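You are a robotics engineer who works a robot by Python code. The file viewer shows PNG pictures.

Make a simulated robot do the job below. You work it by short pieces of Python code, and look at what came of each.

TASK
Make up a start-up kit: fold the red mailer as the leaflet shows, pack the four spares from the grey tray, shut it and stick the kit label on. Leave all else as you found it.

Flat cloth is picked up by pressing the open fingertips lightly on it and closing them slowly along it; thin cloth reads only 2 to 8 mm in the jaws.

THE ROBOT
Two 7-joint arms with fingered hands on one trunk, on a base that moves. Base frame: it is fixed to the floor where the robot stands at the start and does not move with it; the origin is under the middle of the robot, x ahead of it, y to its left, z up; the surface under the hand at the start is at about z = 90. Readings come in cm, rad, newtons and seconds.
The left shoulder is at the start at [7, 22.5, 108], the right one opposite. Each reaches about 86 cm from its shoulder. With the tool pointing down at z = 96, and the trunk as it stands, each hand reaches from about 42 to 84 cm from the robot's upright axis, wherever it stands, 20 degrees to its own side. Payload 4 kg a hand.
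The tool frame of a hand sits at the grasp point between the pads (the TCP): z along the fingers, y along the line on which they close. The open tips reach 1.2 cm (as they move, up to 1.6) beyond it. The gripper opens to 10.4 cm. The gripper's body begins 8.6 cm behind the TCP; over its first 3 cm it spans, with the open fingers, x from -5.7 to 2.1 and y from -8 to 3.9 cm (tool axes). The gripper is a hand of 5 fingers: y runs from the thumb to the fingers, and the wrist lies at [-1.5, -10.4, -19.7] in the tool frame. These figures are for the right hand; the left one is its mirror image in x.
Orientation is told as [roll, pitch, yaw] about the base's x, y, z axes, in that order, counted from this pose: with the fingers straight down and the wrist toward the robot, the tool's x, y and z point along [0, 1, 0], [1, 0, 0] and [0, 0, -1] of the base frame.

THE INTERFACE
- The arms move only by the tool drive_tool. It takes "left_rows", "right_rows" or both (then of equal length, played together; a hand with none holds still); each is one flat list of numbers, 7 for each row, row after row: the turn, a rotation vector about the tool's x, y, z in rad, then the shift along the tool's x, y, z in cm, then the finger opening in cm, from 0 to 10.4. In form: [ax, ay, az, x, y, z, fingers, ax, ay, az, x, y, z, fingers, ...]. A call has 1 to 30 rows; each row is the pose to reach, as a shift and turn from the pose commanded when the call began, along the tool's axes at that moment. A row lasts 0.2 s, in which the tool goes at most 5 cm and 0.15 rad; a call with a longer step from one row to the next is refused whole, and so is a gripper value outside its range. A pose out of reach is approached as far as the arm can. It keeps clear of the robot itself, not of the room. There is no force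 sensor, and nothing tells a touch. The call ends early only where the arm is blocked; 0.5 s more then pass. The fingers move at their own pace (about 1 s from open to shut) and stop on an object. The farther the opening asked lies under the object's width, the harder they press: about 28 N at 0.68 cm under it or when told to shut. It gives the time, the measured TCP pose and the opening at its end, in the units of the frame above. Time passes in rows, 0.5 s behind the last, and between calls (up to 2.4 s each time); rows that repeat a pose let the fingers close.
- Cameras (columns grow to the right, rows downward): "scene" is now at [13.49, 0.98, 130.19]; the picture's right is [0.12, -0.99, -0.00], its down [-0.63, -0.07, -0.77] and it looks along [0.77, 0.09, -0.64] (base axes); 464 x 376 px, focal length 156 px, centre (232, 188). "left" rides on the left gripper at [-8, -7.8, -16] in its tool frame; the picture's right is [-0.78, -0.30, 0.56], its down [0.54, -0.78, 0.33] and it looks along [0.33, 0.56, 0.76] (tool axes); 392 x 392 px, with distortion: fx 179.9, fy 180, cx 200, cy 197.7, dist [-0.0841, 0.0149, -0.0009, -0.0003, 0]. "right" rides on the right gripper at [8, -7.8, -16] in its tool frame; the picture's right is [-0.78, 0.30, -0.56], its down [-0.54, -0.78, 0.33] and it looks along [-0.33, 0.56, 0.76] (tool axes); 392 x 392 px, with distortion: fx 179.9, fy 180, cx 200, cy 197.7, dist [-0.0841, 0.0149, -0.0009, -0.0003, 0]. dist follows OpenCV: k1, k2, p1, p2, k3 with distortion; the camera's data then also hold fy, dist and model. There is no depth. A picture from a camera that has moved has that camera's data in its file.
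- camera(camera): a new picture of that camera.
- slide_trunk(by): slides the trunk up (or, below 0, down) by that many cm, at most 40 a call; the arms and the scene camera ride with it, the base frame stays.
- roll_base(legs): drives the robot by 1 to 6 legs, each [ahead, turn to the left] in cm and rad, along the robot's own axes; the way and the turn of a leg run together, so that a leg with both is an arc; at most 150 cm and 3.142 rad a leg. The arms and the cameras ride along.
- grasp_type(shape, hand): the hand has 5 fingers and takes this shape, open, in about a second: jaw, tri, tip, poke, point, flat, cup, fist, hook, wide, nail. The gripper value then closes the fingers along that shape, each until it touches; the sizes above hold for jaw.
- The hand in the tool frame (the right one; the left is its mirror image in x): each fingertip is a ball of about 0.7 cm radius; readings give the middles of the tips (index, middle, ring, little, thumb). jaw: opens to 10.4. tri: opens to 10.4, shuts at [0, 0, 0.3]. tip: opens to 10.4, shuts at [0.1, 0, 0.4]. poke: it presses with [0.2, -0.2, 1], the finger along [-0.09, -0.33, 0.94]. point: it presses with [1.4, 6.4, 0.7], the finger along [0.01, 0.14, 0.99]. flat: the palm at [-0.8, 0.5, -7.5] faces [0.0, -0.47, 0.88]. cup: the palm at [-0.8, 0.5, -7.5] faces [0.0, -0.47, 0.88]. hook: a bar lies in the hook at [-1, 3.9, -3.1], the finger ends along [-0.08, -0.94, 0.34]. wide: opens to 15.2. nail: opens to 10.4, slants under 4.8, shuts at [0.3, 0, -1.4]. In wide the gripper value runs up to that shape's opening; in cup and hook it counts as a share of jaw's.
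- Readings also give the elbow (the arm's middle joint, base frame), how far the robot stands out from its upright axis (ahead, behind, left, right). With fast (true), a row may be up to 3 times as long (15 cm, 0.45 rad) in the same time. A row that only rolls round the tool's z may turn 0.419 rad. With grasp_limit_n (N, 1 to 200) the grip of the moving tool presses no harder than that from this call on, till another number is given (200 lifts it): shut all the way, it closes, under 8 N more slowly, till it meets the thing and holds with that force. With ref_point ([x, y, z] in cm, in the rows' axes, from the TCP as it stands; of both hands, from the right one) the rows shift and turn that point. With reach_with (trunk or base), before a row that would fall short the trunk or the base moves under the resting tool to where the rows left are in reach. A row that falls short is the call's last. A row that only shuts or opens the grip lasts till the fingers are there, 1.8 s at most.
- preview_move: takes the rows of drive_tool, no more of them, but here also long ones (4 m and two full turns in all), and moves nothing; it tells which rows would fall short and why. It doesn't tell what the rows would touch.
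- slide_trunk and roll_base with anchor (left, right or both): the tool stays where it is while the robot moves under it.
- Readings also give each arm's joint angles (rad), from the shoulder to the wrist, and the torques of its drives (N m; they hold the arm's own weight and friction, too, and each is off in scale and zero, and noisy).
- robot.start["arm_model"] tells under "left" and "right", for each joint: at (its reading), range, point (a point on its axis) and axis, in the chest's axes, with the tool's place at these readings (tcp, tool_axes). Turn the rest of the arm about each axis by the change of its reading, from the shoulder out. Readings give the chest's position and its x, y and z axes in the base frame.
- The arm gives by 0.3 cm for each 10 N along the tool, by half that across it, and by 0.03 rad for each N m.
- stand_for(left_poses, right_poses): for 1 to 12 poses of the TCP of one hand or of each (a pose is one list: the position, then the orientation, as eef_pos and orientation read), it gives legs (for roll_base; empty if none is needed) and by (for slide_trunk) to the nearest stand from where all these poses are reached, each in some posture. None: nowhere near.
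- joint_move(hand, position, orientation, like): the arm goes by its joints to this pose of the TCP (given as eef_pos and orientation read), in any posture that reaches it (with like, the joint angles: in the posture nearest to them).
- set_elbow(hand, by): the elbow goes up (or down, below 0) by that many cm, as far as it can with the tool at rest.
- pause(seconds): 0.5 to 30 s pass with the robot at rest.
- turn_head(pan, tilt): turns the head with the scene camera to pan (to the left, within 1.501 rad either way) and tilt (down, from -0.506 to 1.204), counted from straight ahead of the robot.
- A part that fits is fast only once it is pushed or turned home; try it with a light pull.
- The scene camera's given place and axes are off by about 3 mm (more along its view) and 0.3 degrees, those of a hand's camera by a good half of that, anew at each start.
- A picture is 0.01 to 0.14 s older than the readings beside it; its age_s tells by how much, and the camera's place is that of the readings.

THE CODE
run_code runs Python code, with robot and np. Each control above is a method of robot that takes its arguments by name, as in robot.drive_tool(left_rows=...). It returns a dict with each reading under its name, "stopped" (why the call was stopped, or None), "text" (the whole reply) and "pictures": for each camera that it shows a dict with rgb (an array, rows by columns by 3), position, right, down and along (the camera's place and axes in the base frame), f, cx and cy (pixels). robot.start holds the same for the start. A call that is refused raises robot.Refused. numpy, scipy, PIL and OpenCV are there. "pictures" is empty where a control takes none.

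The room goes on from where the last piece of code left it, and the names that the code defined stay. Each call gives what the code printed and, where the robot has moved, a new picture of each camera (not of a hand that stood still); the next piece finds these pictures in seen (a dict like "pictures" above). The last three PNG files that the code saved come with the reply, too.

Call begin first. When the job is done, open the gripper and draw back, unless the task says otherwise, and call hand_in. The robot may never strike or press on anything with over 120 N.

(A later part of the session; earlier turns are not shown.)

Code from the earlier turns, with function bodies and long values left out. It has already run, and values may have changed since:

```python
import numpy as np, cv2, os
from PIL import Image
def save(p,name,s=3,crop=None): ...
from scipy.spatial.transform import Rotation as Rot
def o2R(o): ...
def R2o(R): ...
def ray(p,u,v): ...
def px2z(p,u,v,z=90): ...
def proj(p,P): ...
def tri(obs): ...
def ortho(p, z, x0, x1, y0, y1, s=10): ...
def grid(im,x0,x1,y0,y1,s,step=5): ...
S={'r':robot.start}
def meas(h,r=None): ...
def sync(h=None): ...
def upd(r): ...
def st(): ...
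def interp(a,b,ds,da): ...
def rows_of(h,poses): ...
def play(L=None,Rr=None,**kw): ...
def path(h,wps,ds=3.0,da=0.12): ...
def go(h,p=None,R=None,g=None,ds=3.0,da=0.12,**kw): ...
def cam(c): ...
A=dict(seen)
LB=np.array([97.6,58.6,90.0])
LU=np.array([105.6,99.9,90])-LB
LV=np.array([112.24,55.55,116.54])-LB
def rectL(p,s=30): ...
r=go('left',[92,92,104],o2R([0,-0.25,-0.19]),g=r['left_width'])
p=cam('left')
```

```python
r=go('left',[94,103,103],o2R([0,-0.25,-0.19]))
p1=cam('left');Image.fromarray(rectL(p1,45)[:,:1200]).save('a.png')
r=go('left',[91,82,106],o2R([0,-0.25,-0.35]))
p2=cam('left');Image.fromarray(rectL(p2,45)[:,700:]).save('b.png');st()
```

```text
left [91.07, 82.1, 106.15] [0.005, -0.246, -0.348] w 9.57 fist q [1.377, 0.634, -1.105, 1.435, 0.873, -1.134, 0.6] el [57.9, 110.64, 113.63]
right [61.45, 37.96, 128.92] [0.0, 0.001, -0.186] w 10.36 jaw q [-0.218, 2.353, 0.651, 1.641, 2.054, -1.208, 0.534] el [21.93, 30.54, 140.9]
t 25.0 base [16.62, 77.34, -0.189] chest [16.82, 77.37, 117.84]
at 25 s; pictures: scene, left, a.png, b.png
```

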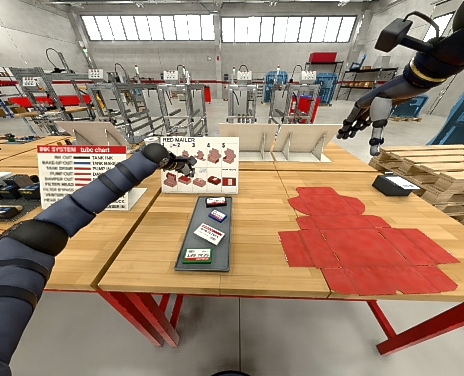

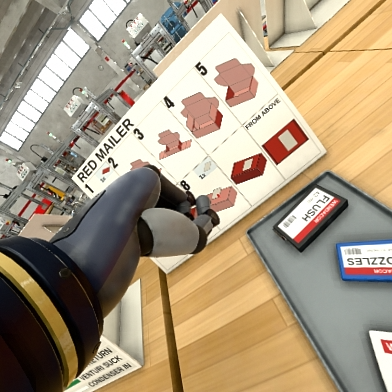

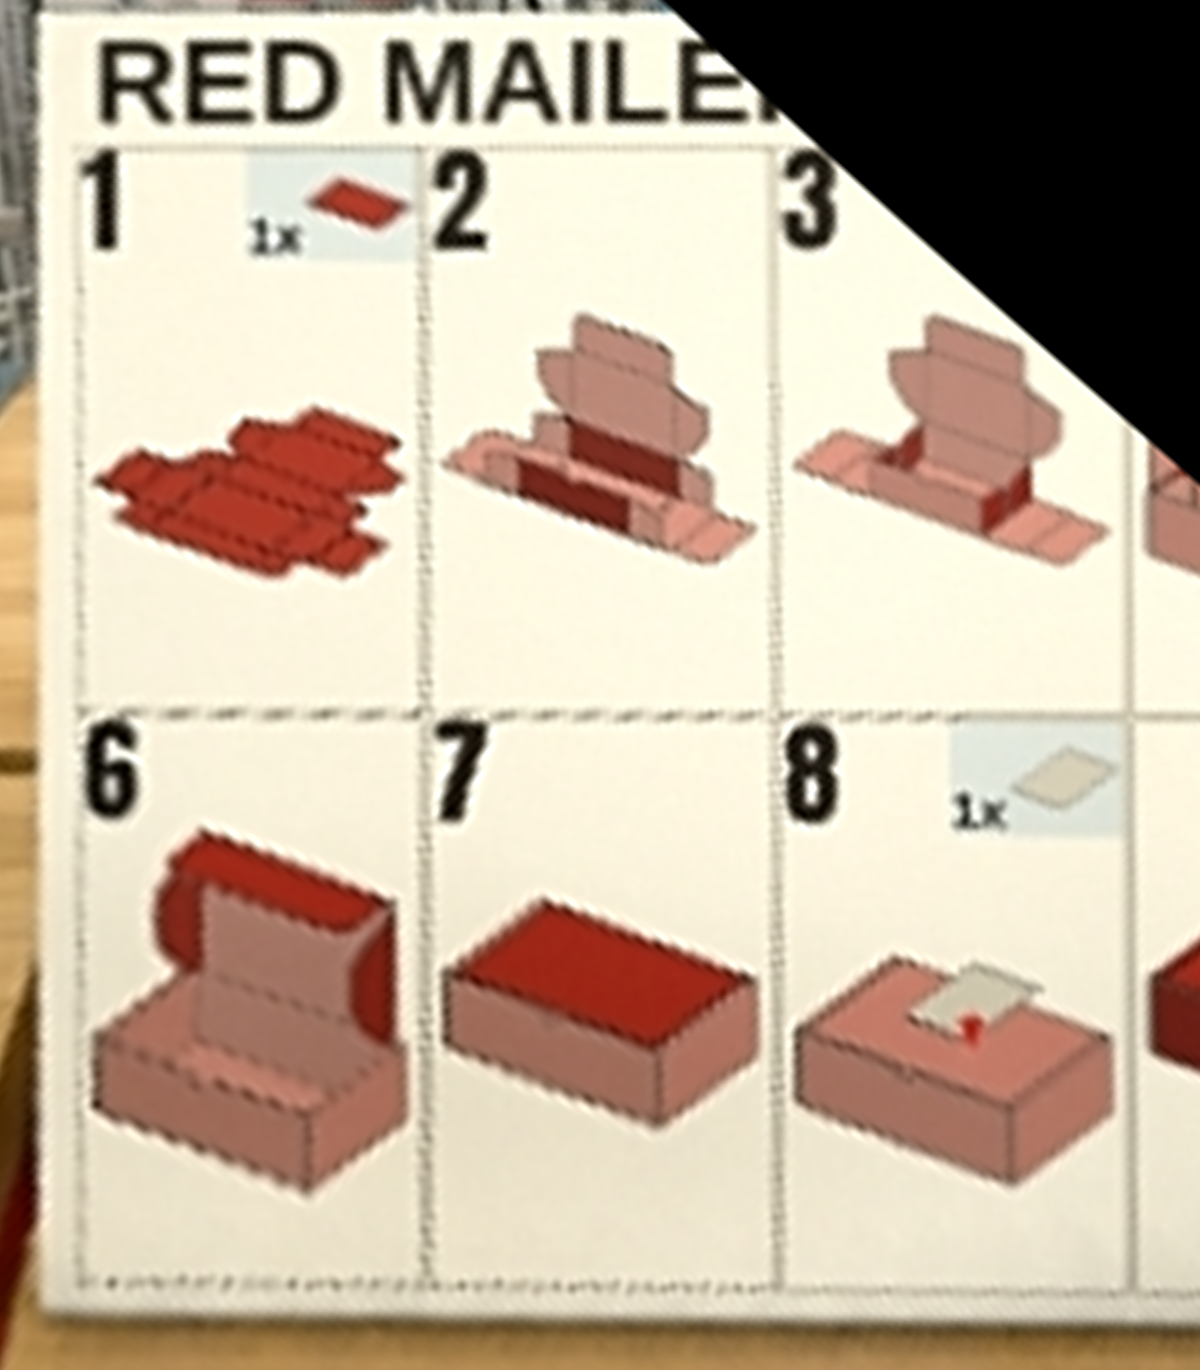

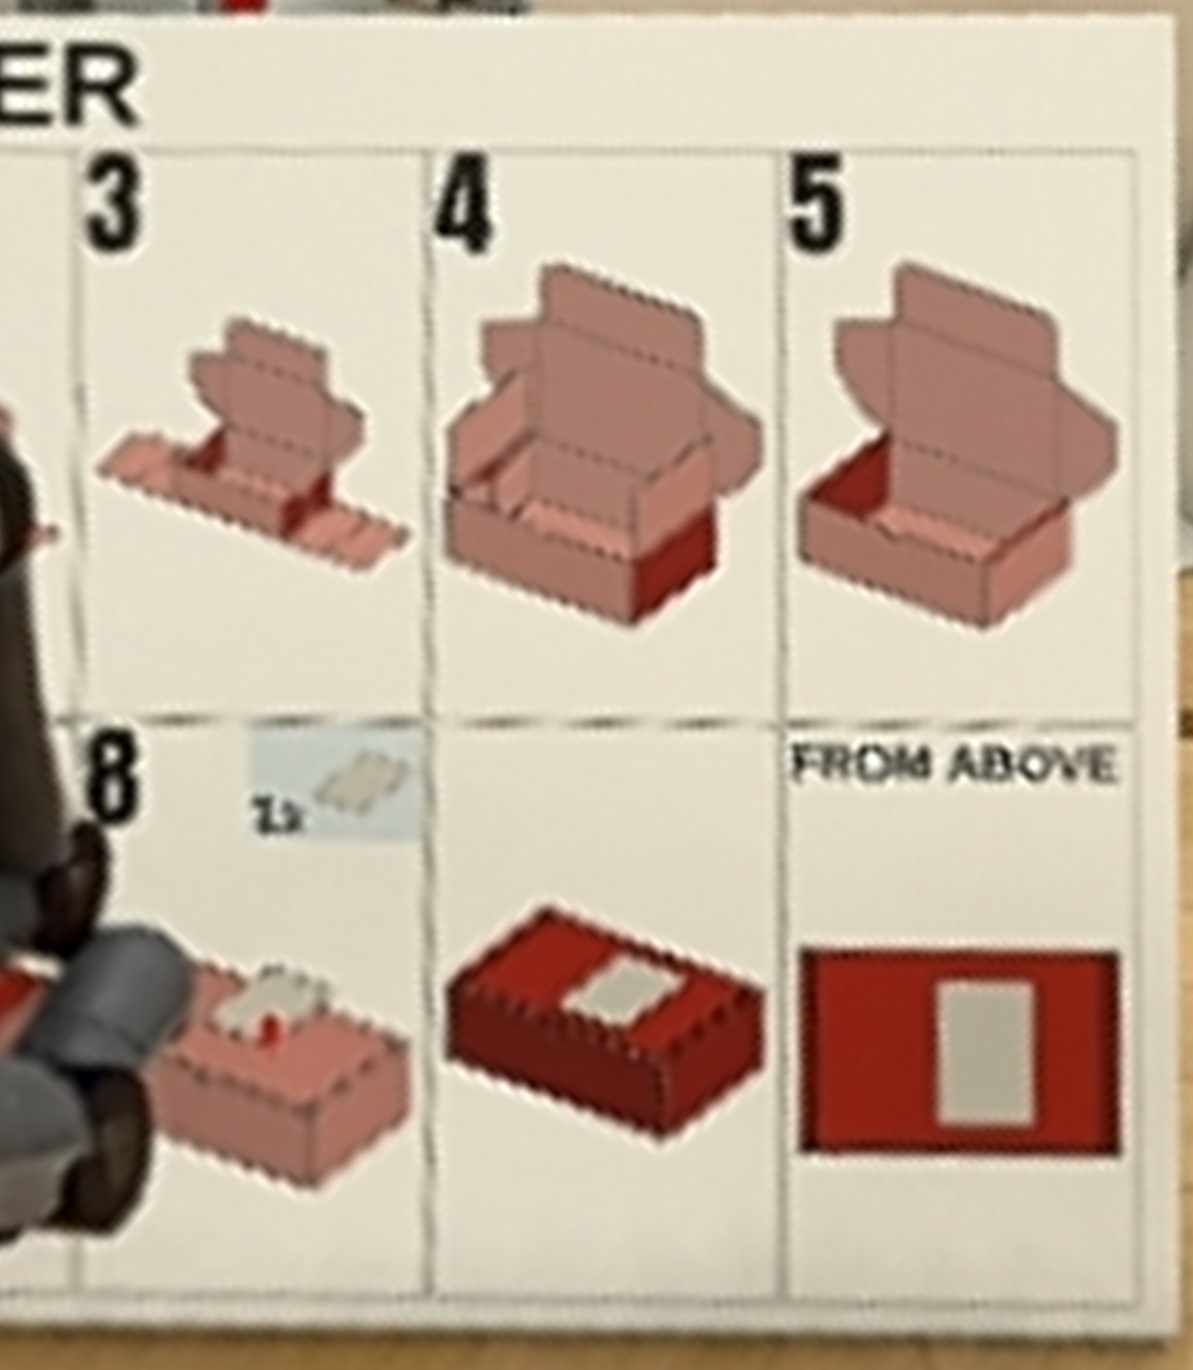

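```python
r=go('left',[76,93,125],o2R([0,-0.1,-0.19]))
def base(): return np.array(S['r']['robot x, y, heading'])
def wrap(a): return (a+np.pi)%(2*np.pi)-np.pi
def drive_to(x,y,th,back=None):
    b=base();d=np.array([x,y])-b[:2];L=np.linalg.norm(d);a=np.arctan2(d[1],d[0])
    if back is None: back=abs(wrap(a-b[2]))>np.pi/2
    if back: a=wrap(a+np.pi);L=-L
    upd(robot.roll_base(legs=[[0,float(wrap(a-b[2]))],[float(L),0]]))
    upd(robot.roll_base(legs=[[0,float(wrap(th-base()[2]))]]));sync()
drive_to(0,29.2,-0.15,True)
r=upd(robot.turn_head(pan=0.0,tilt=0.85));st()
p=cam('scene');save(p,'s.png',3)
```

```text
left [58.09, 46.47, 124.64] [-0.002, -0.101, -0.134] w 9.57 fist q [1.733, 0.866, -0.944, 1.735, 1.23, -1.775, 0.716] el [34.74, 69.85, 122.34]
right [46.33, -9.0, 128.89] [-0.001, 0.0, -0.132] w 10.36 jaw q [-0.218, 2.354, 0.653, 1.639, 2.056, -1.208, 0.532] el [7.38, -18.97, 141.35]
t 39.4 base [-0.33, 27.63, -0.133] chest [-0.42, 27.52, 117.81]
at 39 s; pictures: scene, right, left, s.png
```

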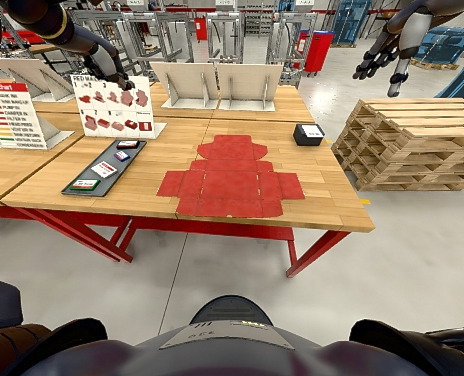

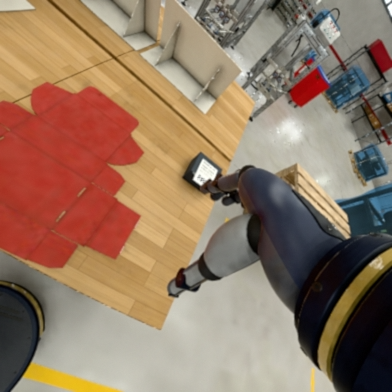

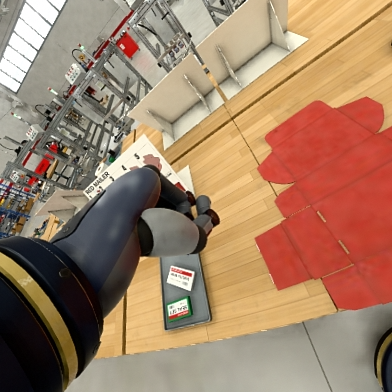

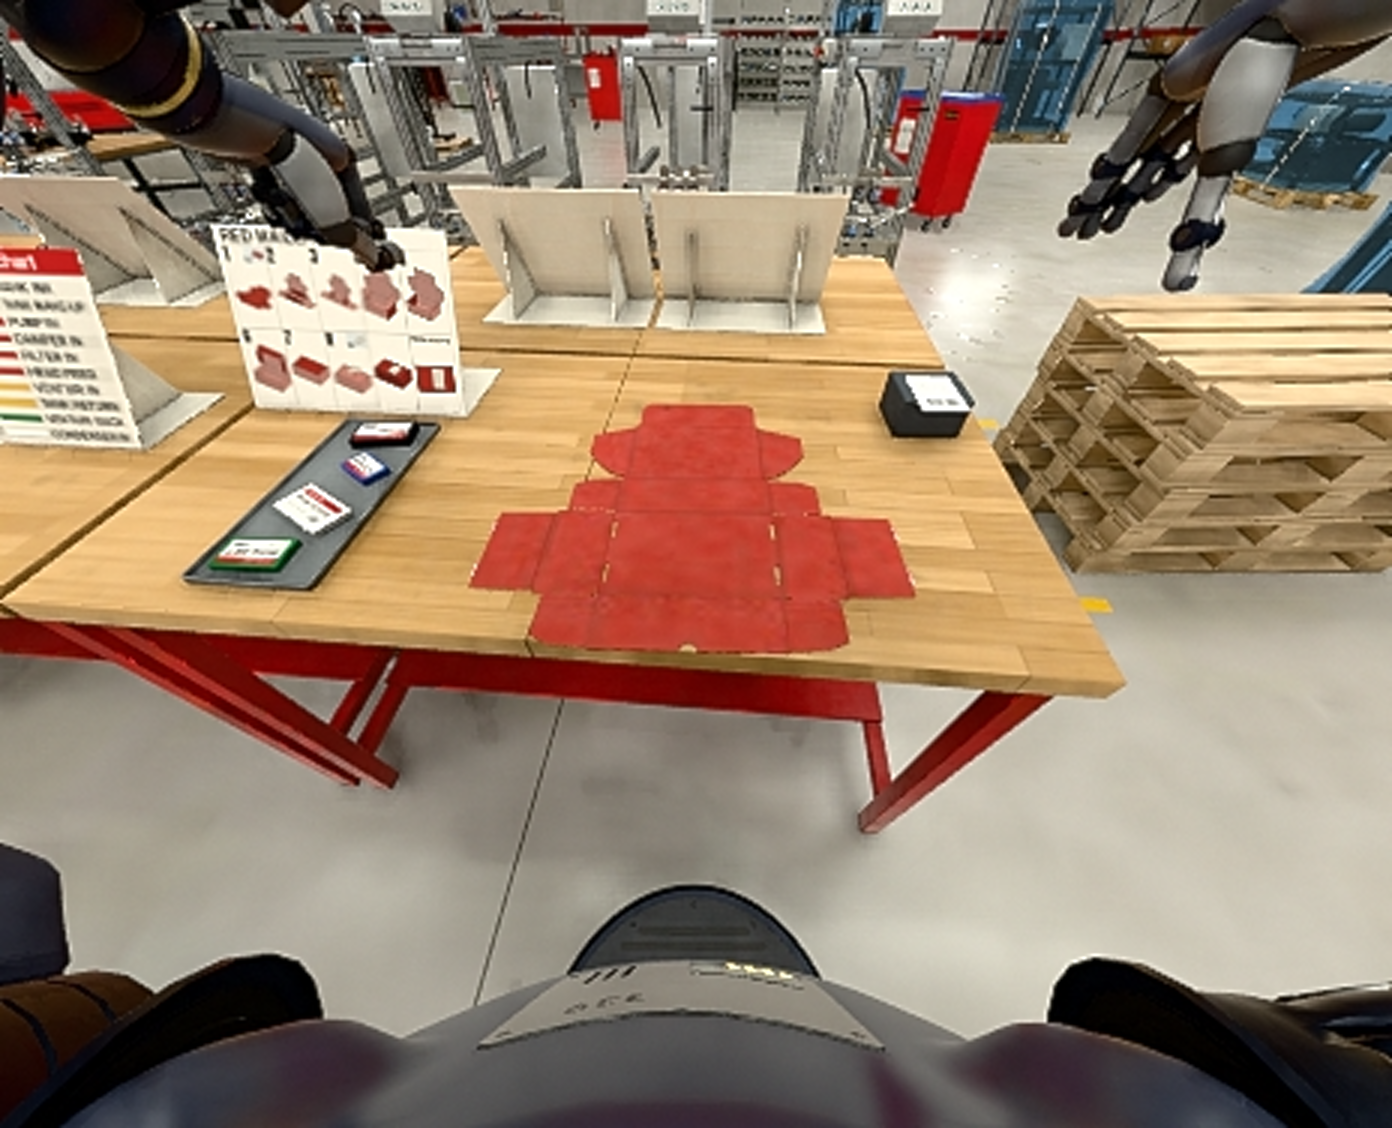

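```python
r=upd(robot.slide_trunk(by=-6));sync()
r=go('left',[60,36,104],o2R([0,0.1,-0.3]));pa=cam('left')
r=go('left',[56,20,102],o2R([0,0.1,-0.3]));pb=cam('left');st()
for n,p in (('a',pa),('b',pb)):
    im=ortho(p,90.2,35,100,-15,55,16); Image.fromarray(grid(im,35,100,-15,55,16,10)).save(n+'.png')
save(pb,'c.png',3)
```

```text
left [55.86, 19.69, 102.0] [0.004, 0.103, -0.301] w 9.57 fist q [1.531, 0.286, -1.197, 1.6, 1.049, -1.674, 1.018] el [42.39, 52.35, 111.52]
right [46.31, -9.23, 122.83] [-0.001, 0.002, -0.132] w 10.36 jaw q [-0.218, 2.351, 0.646, 1.651, 2.051, -1.199, 0.539] el [7.25, -19.04, 135.63]
t 44.3 base [-0.33, 27.63, -0.133] chest [-0.44, 27.45, 112.2]
at 44 s; pictures: scene, right, left, a.png, b.png, c.png
```

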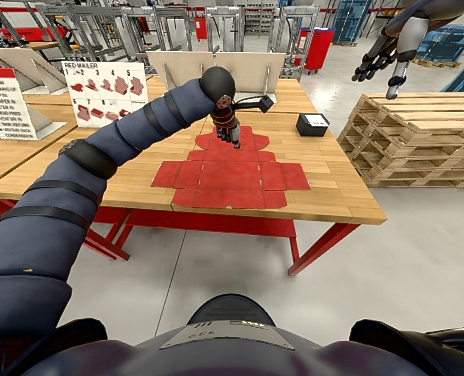

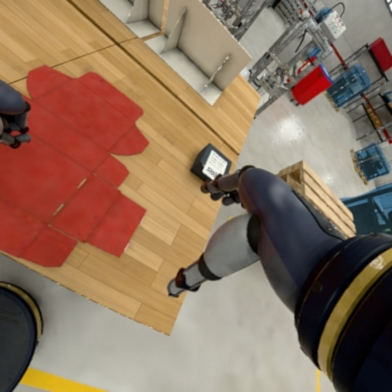

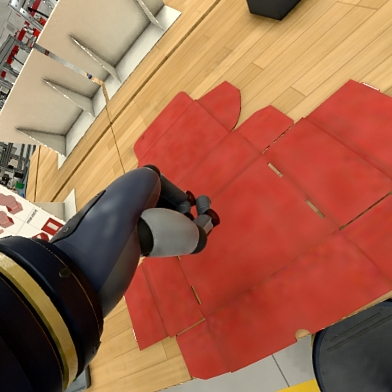

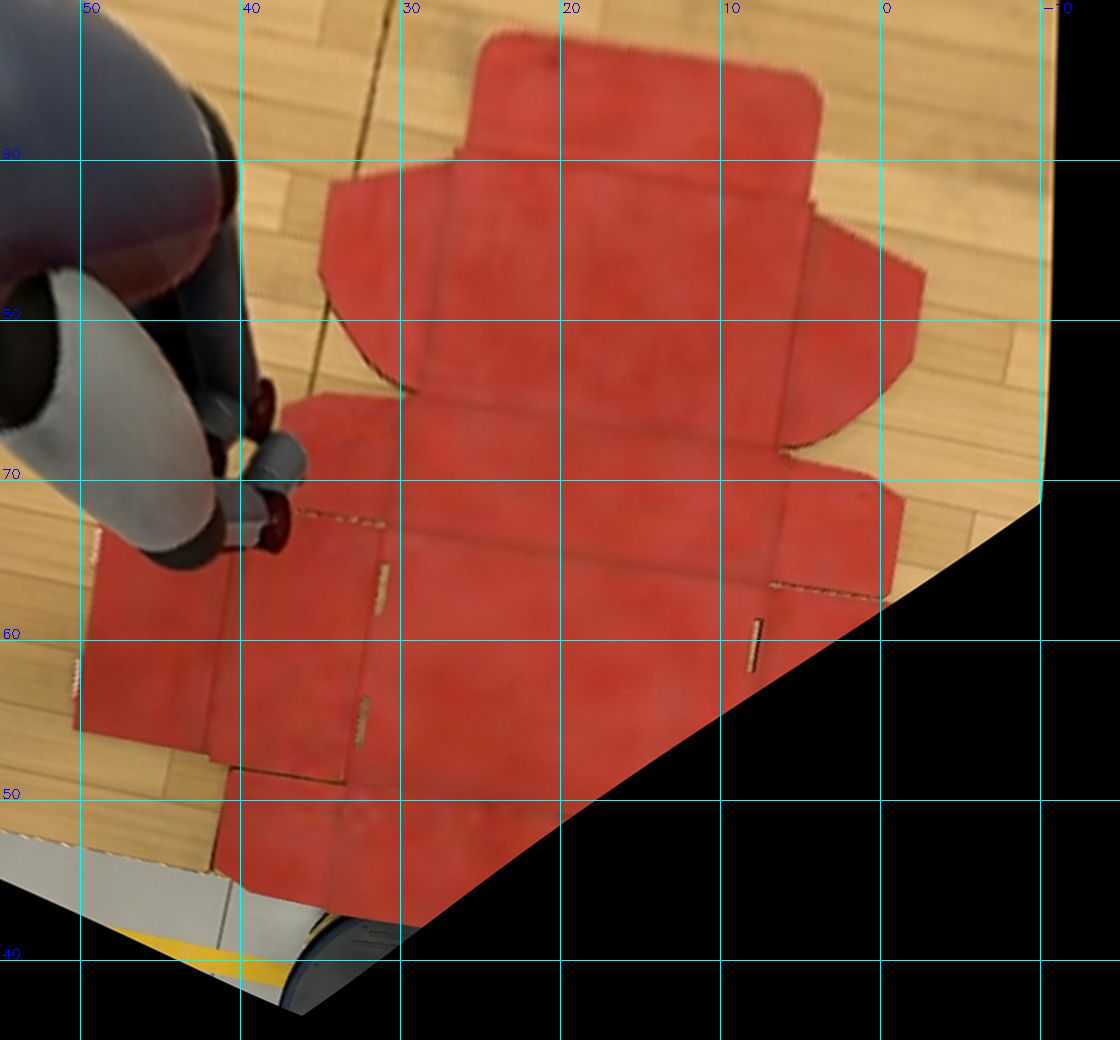

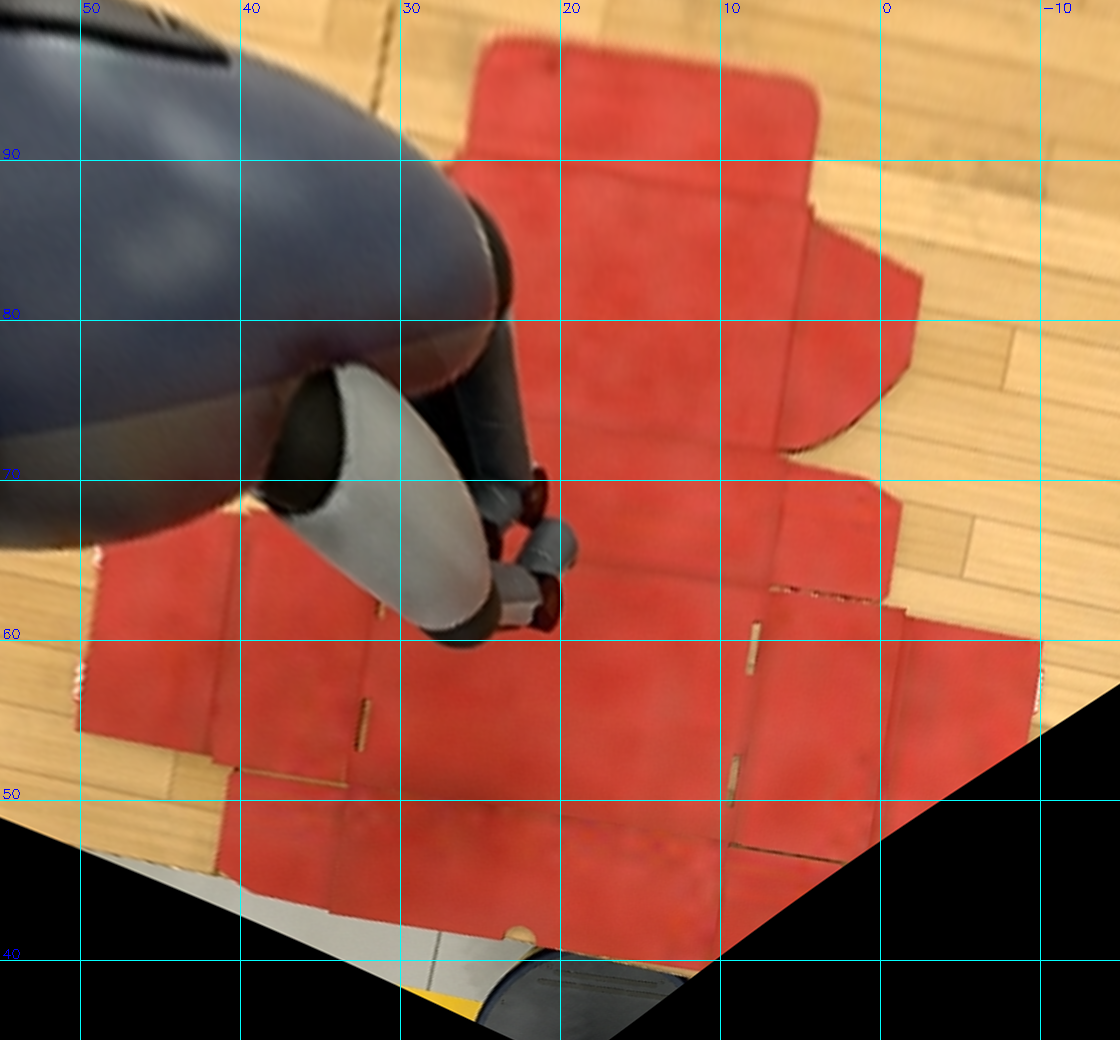

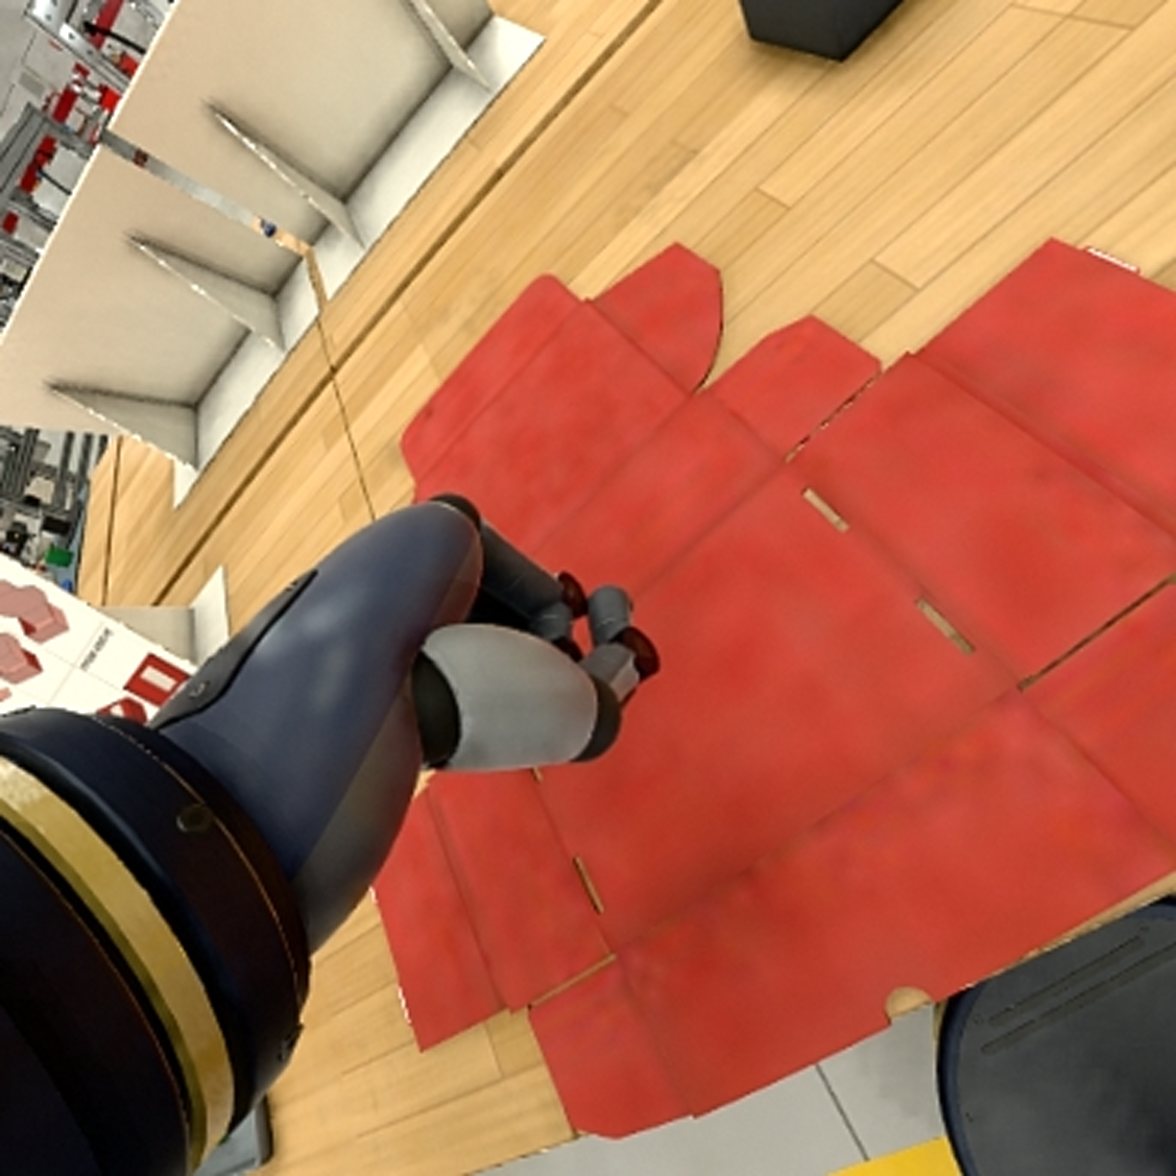

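```python
BF={'o':np.array([57.2,20.2,90.0]),'a':-0.1587}
def Rz(a): return Rot.from_euler('z',a).as_matrix()
def Ry(a): return Rot.from_euler('y',a).as_matrix()
def Rx(a): return Rot.from_euler('x',a).as_matrix()
def W(p): return BF['o']+np.array(p,float)@Rz(BF['a']).T
def Bc(P): return (np.array(P,float)-BF['o'])@Rz(BF['a'])
def orthoB(p,z=0.15,x0=-20,x1=45,y0=-33,y1=33,s=16,step=5):
    xs=np.arange(x1,x0,-1/s);ys=np.arange(y1,y0,-1/s)
    X,Y=np.meshgrid(xs,ys,indexing='ij')
    uv=proj(p,W(np.stack([X.ravel(),Y.ravel(),np.full(X.size,z)],1))).astype(np.float32)
    im=cv2.remap(p['rgb'],uv[:,0].reshape(X.shape),uv[:,1].reshape(X.shape),cv2.INTER_CUBIC)
    if step:
        g=grid(im,x0,x1,y0,y1,s,step); im=cv2.addWeighted(im,0.6,g,0.4,0)
    return im
Image.fromarray(orthoB(pa,s=20)).save('a.png');Image.fromarray(orthoB(pb,s=20)).save('b.png')
Image.fromarray(orthoB(seen['scene'],x0=-25,x1=60,y0=-60,y1=75,s=10,step=10)).save('c.png')
```

```text
at 44 s; pictures: a.png, b.png, c.png
```

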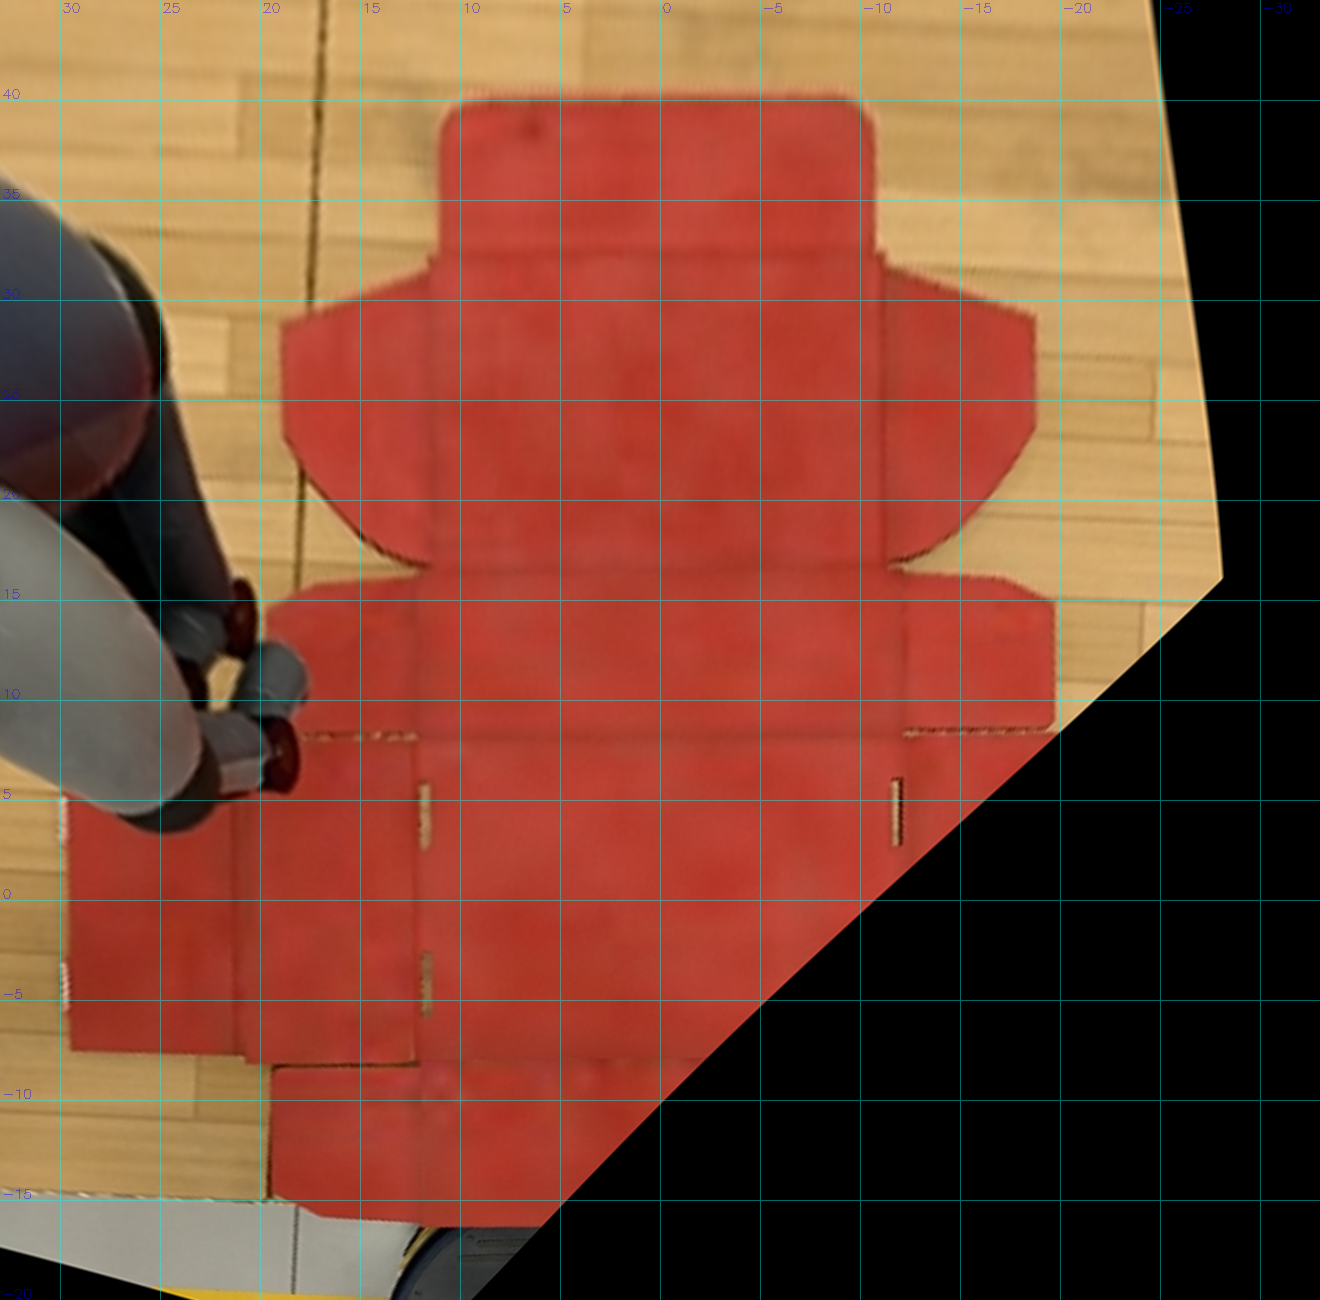

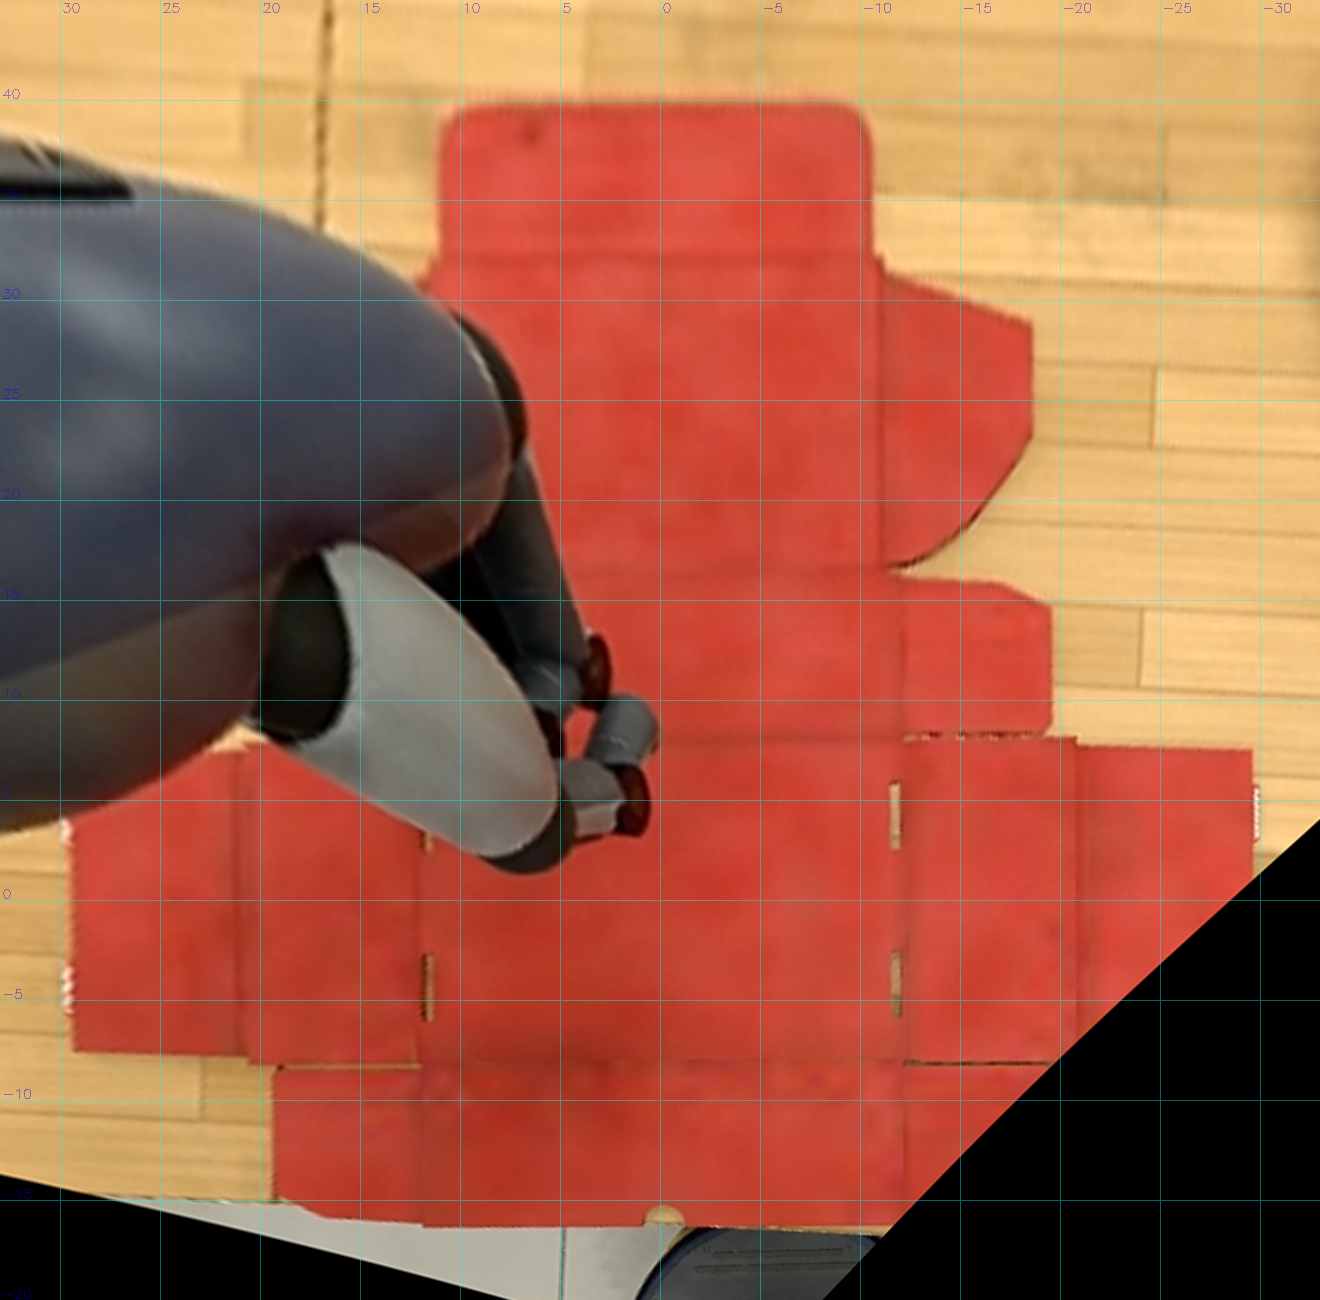

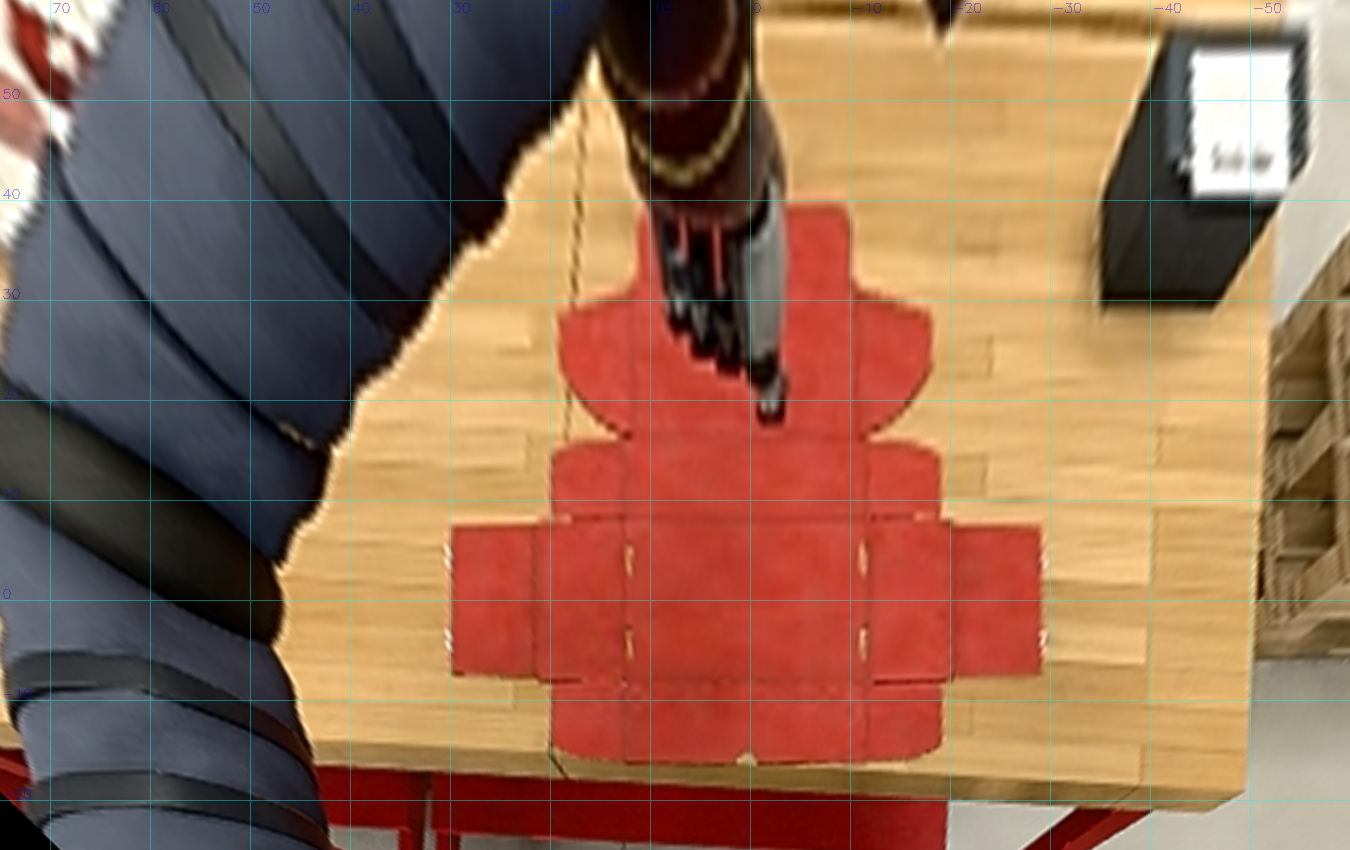

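```python
def OB(roll=0,pitch=0,yaw=0): return Rz(BF['a'])@o2R([roll,pitch,yaw])
r=go('left',W([-2,14,20]),OB(0,-0.6,-1.3))
r=go('right',W([8,-16,22]),OB(0,0,0));st()
p=cam('left');save(p,'a.png',3)
```

```text
right err [-0.99 -0.84  0.42] 0.007
left [57.2, 34.35, 109.99] [0.0, -0.602, -1.457] w 9.57 fist q [1.134, 0.792, -0.613, 1.578, 2.026, -1.203, -0.686] el [34.78, 68.34, 102.92]
right [61.58, 2.3, 112.42] [0.001, 0.001, -0.166] w 10.36 jaw q [-1.161, 2.56, 1.562, 1.384, 1.391, -1.414, 0.848] el [27.33, -15.32, 123.04]
t 49.3 base [-0.33, 27.63, -0.133] chest [-0.46, 27.63, 111.73]
at 49 s; pictures: scene, right, left, a.png
```

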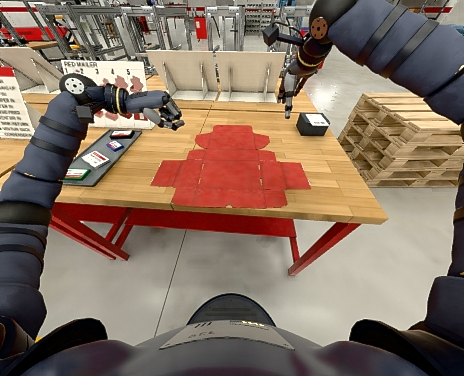

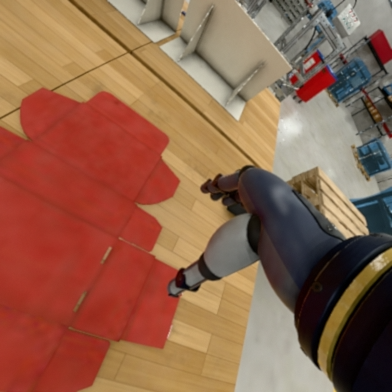

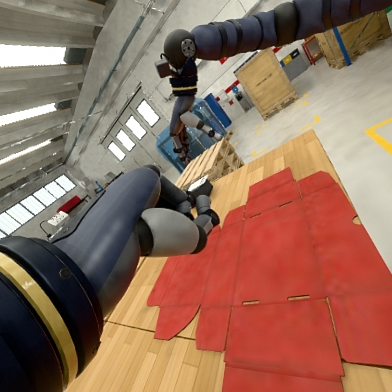

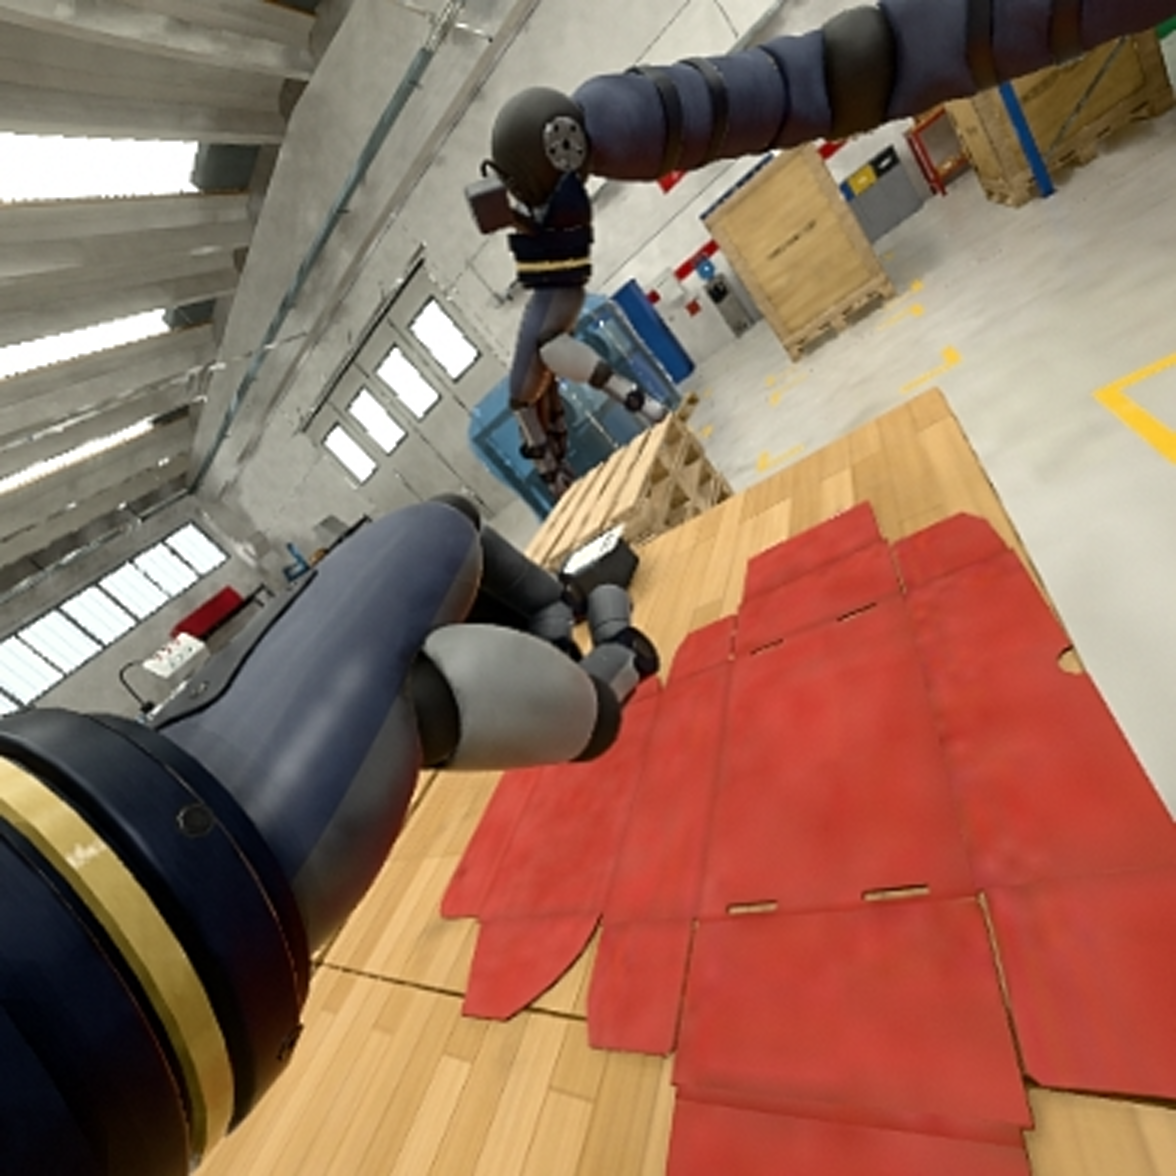

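```python
AM=robot.start['arm_model']
def fk(h,q,full=False):
    m=AM[h];R=np.eye(3);t=np.zeros(3);pts=[]
    for i in range(7):
        a=np.array(m['axis'][i]);a=a/np.linalg.norm(a);p=np.array(m['point'][i])
        pts.append(R@p+t)
        Ri=Rot.from_rotvec(a*(q[i]-m['at'][i])).as_matrix()
        t=t+R@(p-Ri@p);R=R@Ri
    P=R@np.array(m['tcp'])+t;Rt=R@np.array(m['tool_axes']).T
    return (P,Rt,np.array(pts)) if full else (P,Rt)
def chest(): 
    r=S['r'];return np.array(r['chest position']),np.array(r['chest axes']).T
for h in ['left','right']:
    c,Rc=chest();P,Rt=fk(h,S['r'][h+'_joint angles']);print(c+Rc@P,meas(h)[0],R2o(Rc@Rt))
print(fk('right',AM['left']['at']))
r=upd(robot.joint_move(hand='right',position=list(W([4,-24,28])),orientation=list(R2o(OB(0,-0.3,0))),like=[1.5,0.7,-0.9,1.7,1.1,-1.6,0.8]));sync();st()
```

```text
[ 57.09779068  34.43650558 109.81726527] [ 57.2   34.35 109.99] [ 2.09968953e-04 -6.01745424e-01 -1.45737176e+00]
[ 61.6421217    2.34135875 112.35012789] [ 61.58   2.3  112.42] [ 0.00253694  0.0023057  -0.16628661]
(array([ 52.09688892, -17.23624134,   4.38468691]), array([[ 3.42275117e-05,  1.00000022e+00, -3.07070158e-04],
       [ 1.00000012e+00, -3.44340952e-05, -5.42117233e-04],
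       [-5.42267891e-04, -3.07191605e-04, -9.99999846e-01]]))
left [57.21, 34.36, 110.0] [0.002, -0.6, -1.455] w 9.57 fist q [1.134, 0.789, -0.604, 1.576, 2.021, -1.21, -0.681] el [34.87, 68.48, 103.02]
right [57.48, -4.12, 118.03] [0.003, -0.299, -0.154] w 10.36 jaw q [1.843, 0.857, -1.232, 1.73, 1.11, -1.468, 0.841] el [22.13, -21.85, 118.51]
t 55.6 base [-0.33, 27.63, -0.133] chest [-0.29, 27.52, 111.67]
at 56 s; pictures: scene, right
```

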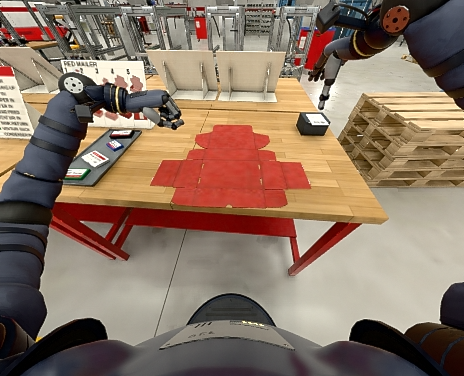

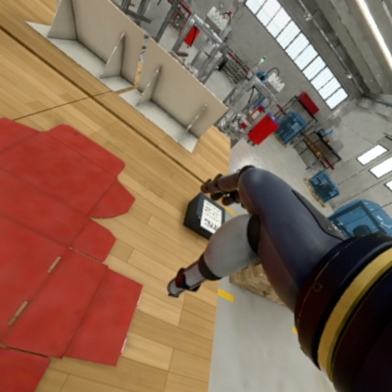

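```python
r=go('right',W([0,-2,22]),OB(0,0,0));st()
def sideview(p,h='right',x=0.5,s=16):
    P,R=meas(h)
    ys=np.arange(-14,14,1/s);zs=np.arange(-22,4,1/s)
    Z,Y=np.meshgrid(zs,ys,indexing='ij')
    uv=proj(p,P+np.stack([np.full(Y.size,x),Y.ravel(),Z.ravel()],1)@R.T).astype(np.float32)
    im=cv2.remap(p['rgb'],uv[:,0].reshape(Y.shape),uv[:,1].reshape(Y.shape),cv2.INTER_CUBIC)
    g=im.copy()
    for y in range(-10,14,5): cv2.line(g,(int((y+14)*s),0),(int((y+14)*s),999),(0,255,255),1);cv2.putText(g,str(y),(int((y+14)*s),12),0,0.45,(255,255,0),1)
    for z in range(-20,4,5): cv2.line(g,(0,int((z+22)*s)),(999,int((z+22)*s)),(0,255,255),1);cv2.putText(g,str(z),(0,int((z+22)*s)),0,0.45,(255,255,0),1)
    return cv2.addWeighted(im,0.5,g,0.5,0)
ims=[];TIPS={}
for sh,g in [('jaw',10.4),('jaw',0),('poke',None),('point',None),('flat',None),('nail',4.5),('nail',2),('hook',None),('wide',None)]:
    if S['r']['right_shape']!=sh: r=upd(robot.grasp_type(shape=sh,hand='right'))
    if g is not None: r=go('right',g=g)
    TIPS[(sh,g)]=S['r']['right_fingertips'];print(sh,g,S['r']['right_width'],S['r']['right_fingertips'])
    im=sideview(cam('left'));cv2.putText(im,'%s %s'%(sh,g),(250,40),0,0.8,(255,255,0),2);ims.append(im)
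Image.fromarray(np.vstack([np.hstack(ims[i:i+3]) for i in (0,3,6)])).save('a.png')
```

```text
left [57.21, 34.31, 110.0] [0.0, -0.602, -1.455] w 9.57 fist q [1.134, 0.789, -0.604, 1.576, 2.021, -1.21, -0.679] el [34.92, 68.56, 102.93]
right [57.09, 18.05, 111.8] [-0.003, -0.002, -0.162] w 10.36 jaw q [1.845, 0.298, -1.319, 1.515, 1.197, -1.698, 1.171] el [32.95, -7.48, 120.84]
t 57.8 base [-0.33, 27.63, -0.133] chest [-0.28, 27.48, 111.64]
jaw 10.4 10.36 [[0.64, 5.78, 0.31], [-1.13, 5.91, 0.43], [-2.74, 5.92, -0.02], [-4.38, 5.77, -1.86], [0.0, -5.94, 0.21]]
jaw 0 0.0 [[0.57, 0.31, 0.42], [-1.12, 0.13, 0.21], [-2.69, 0.43, -0.06], [-4.39, 0.53, -1.33], [0.0, -0.59, 0.24]]
poke None 0.0 [[0.2, 0.59, 0.52], [-0.86, -0.32, -4.07], [-2.48, -0.72, -5.3], [-3.91, -0.9, -5.54], [0.97, 0.08, -3.98]]
point None 0.0 [[1.27, 6.33, 0.14], [-1.02, -0.7, -5.21], [-2.55, -1.03, -5.79], [-3.68, -1.0, -6.2], [1.84, 3.16, -2.64]]
flat None 0.0 [[1.12, 9.41, -2.2], [-1.15, 10.17, -1.52], [-3.2, 9.16, -1.78], [-5.29, 6.74, -2.76], [4.09, 5.74, -4.77]]
nail 4.5 4.22 [[0.26, 2.7, -1.45], [-0.92, -0.3, -4.83], [-2.52, -0.7, -5.51], [-3.7, -0.81, -6.18], [0.15, -2.7, -1.52]]
nail 2 1.87 [[0.35, 1.68, -1.28], [-0.91, -0.46, -4.61], [-2.48, -0.71, -5.54], [-3.63, -0.82, -6.05], [0.28, -1.8, -1.49]]
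hook None 3.98 [[0.73, 3.57, -1.54], [-1.0, 4.01, -0.72], [-2.86, 3.35, -1.51], [-4.77, 2.51, -2.83], [4.9, 4.97, -4.19]]
wide None 12.8 [[0.63, 8.22, -1.41], [-1.1, 8.01, -1.16], [-2.83, 7.71, -1.38], [-4.61, 7.25, -3.28], [0.68, -7.97, -1.08]]
at 73 s; pictures: scene, right, a.png
```

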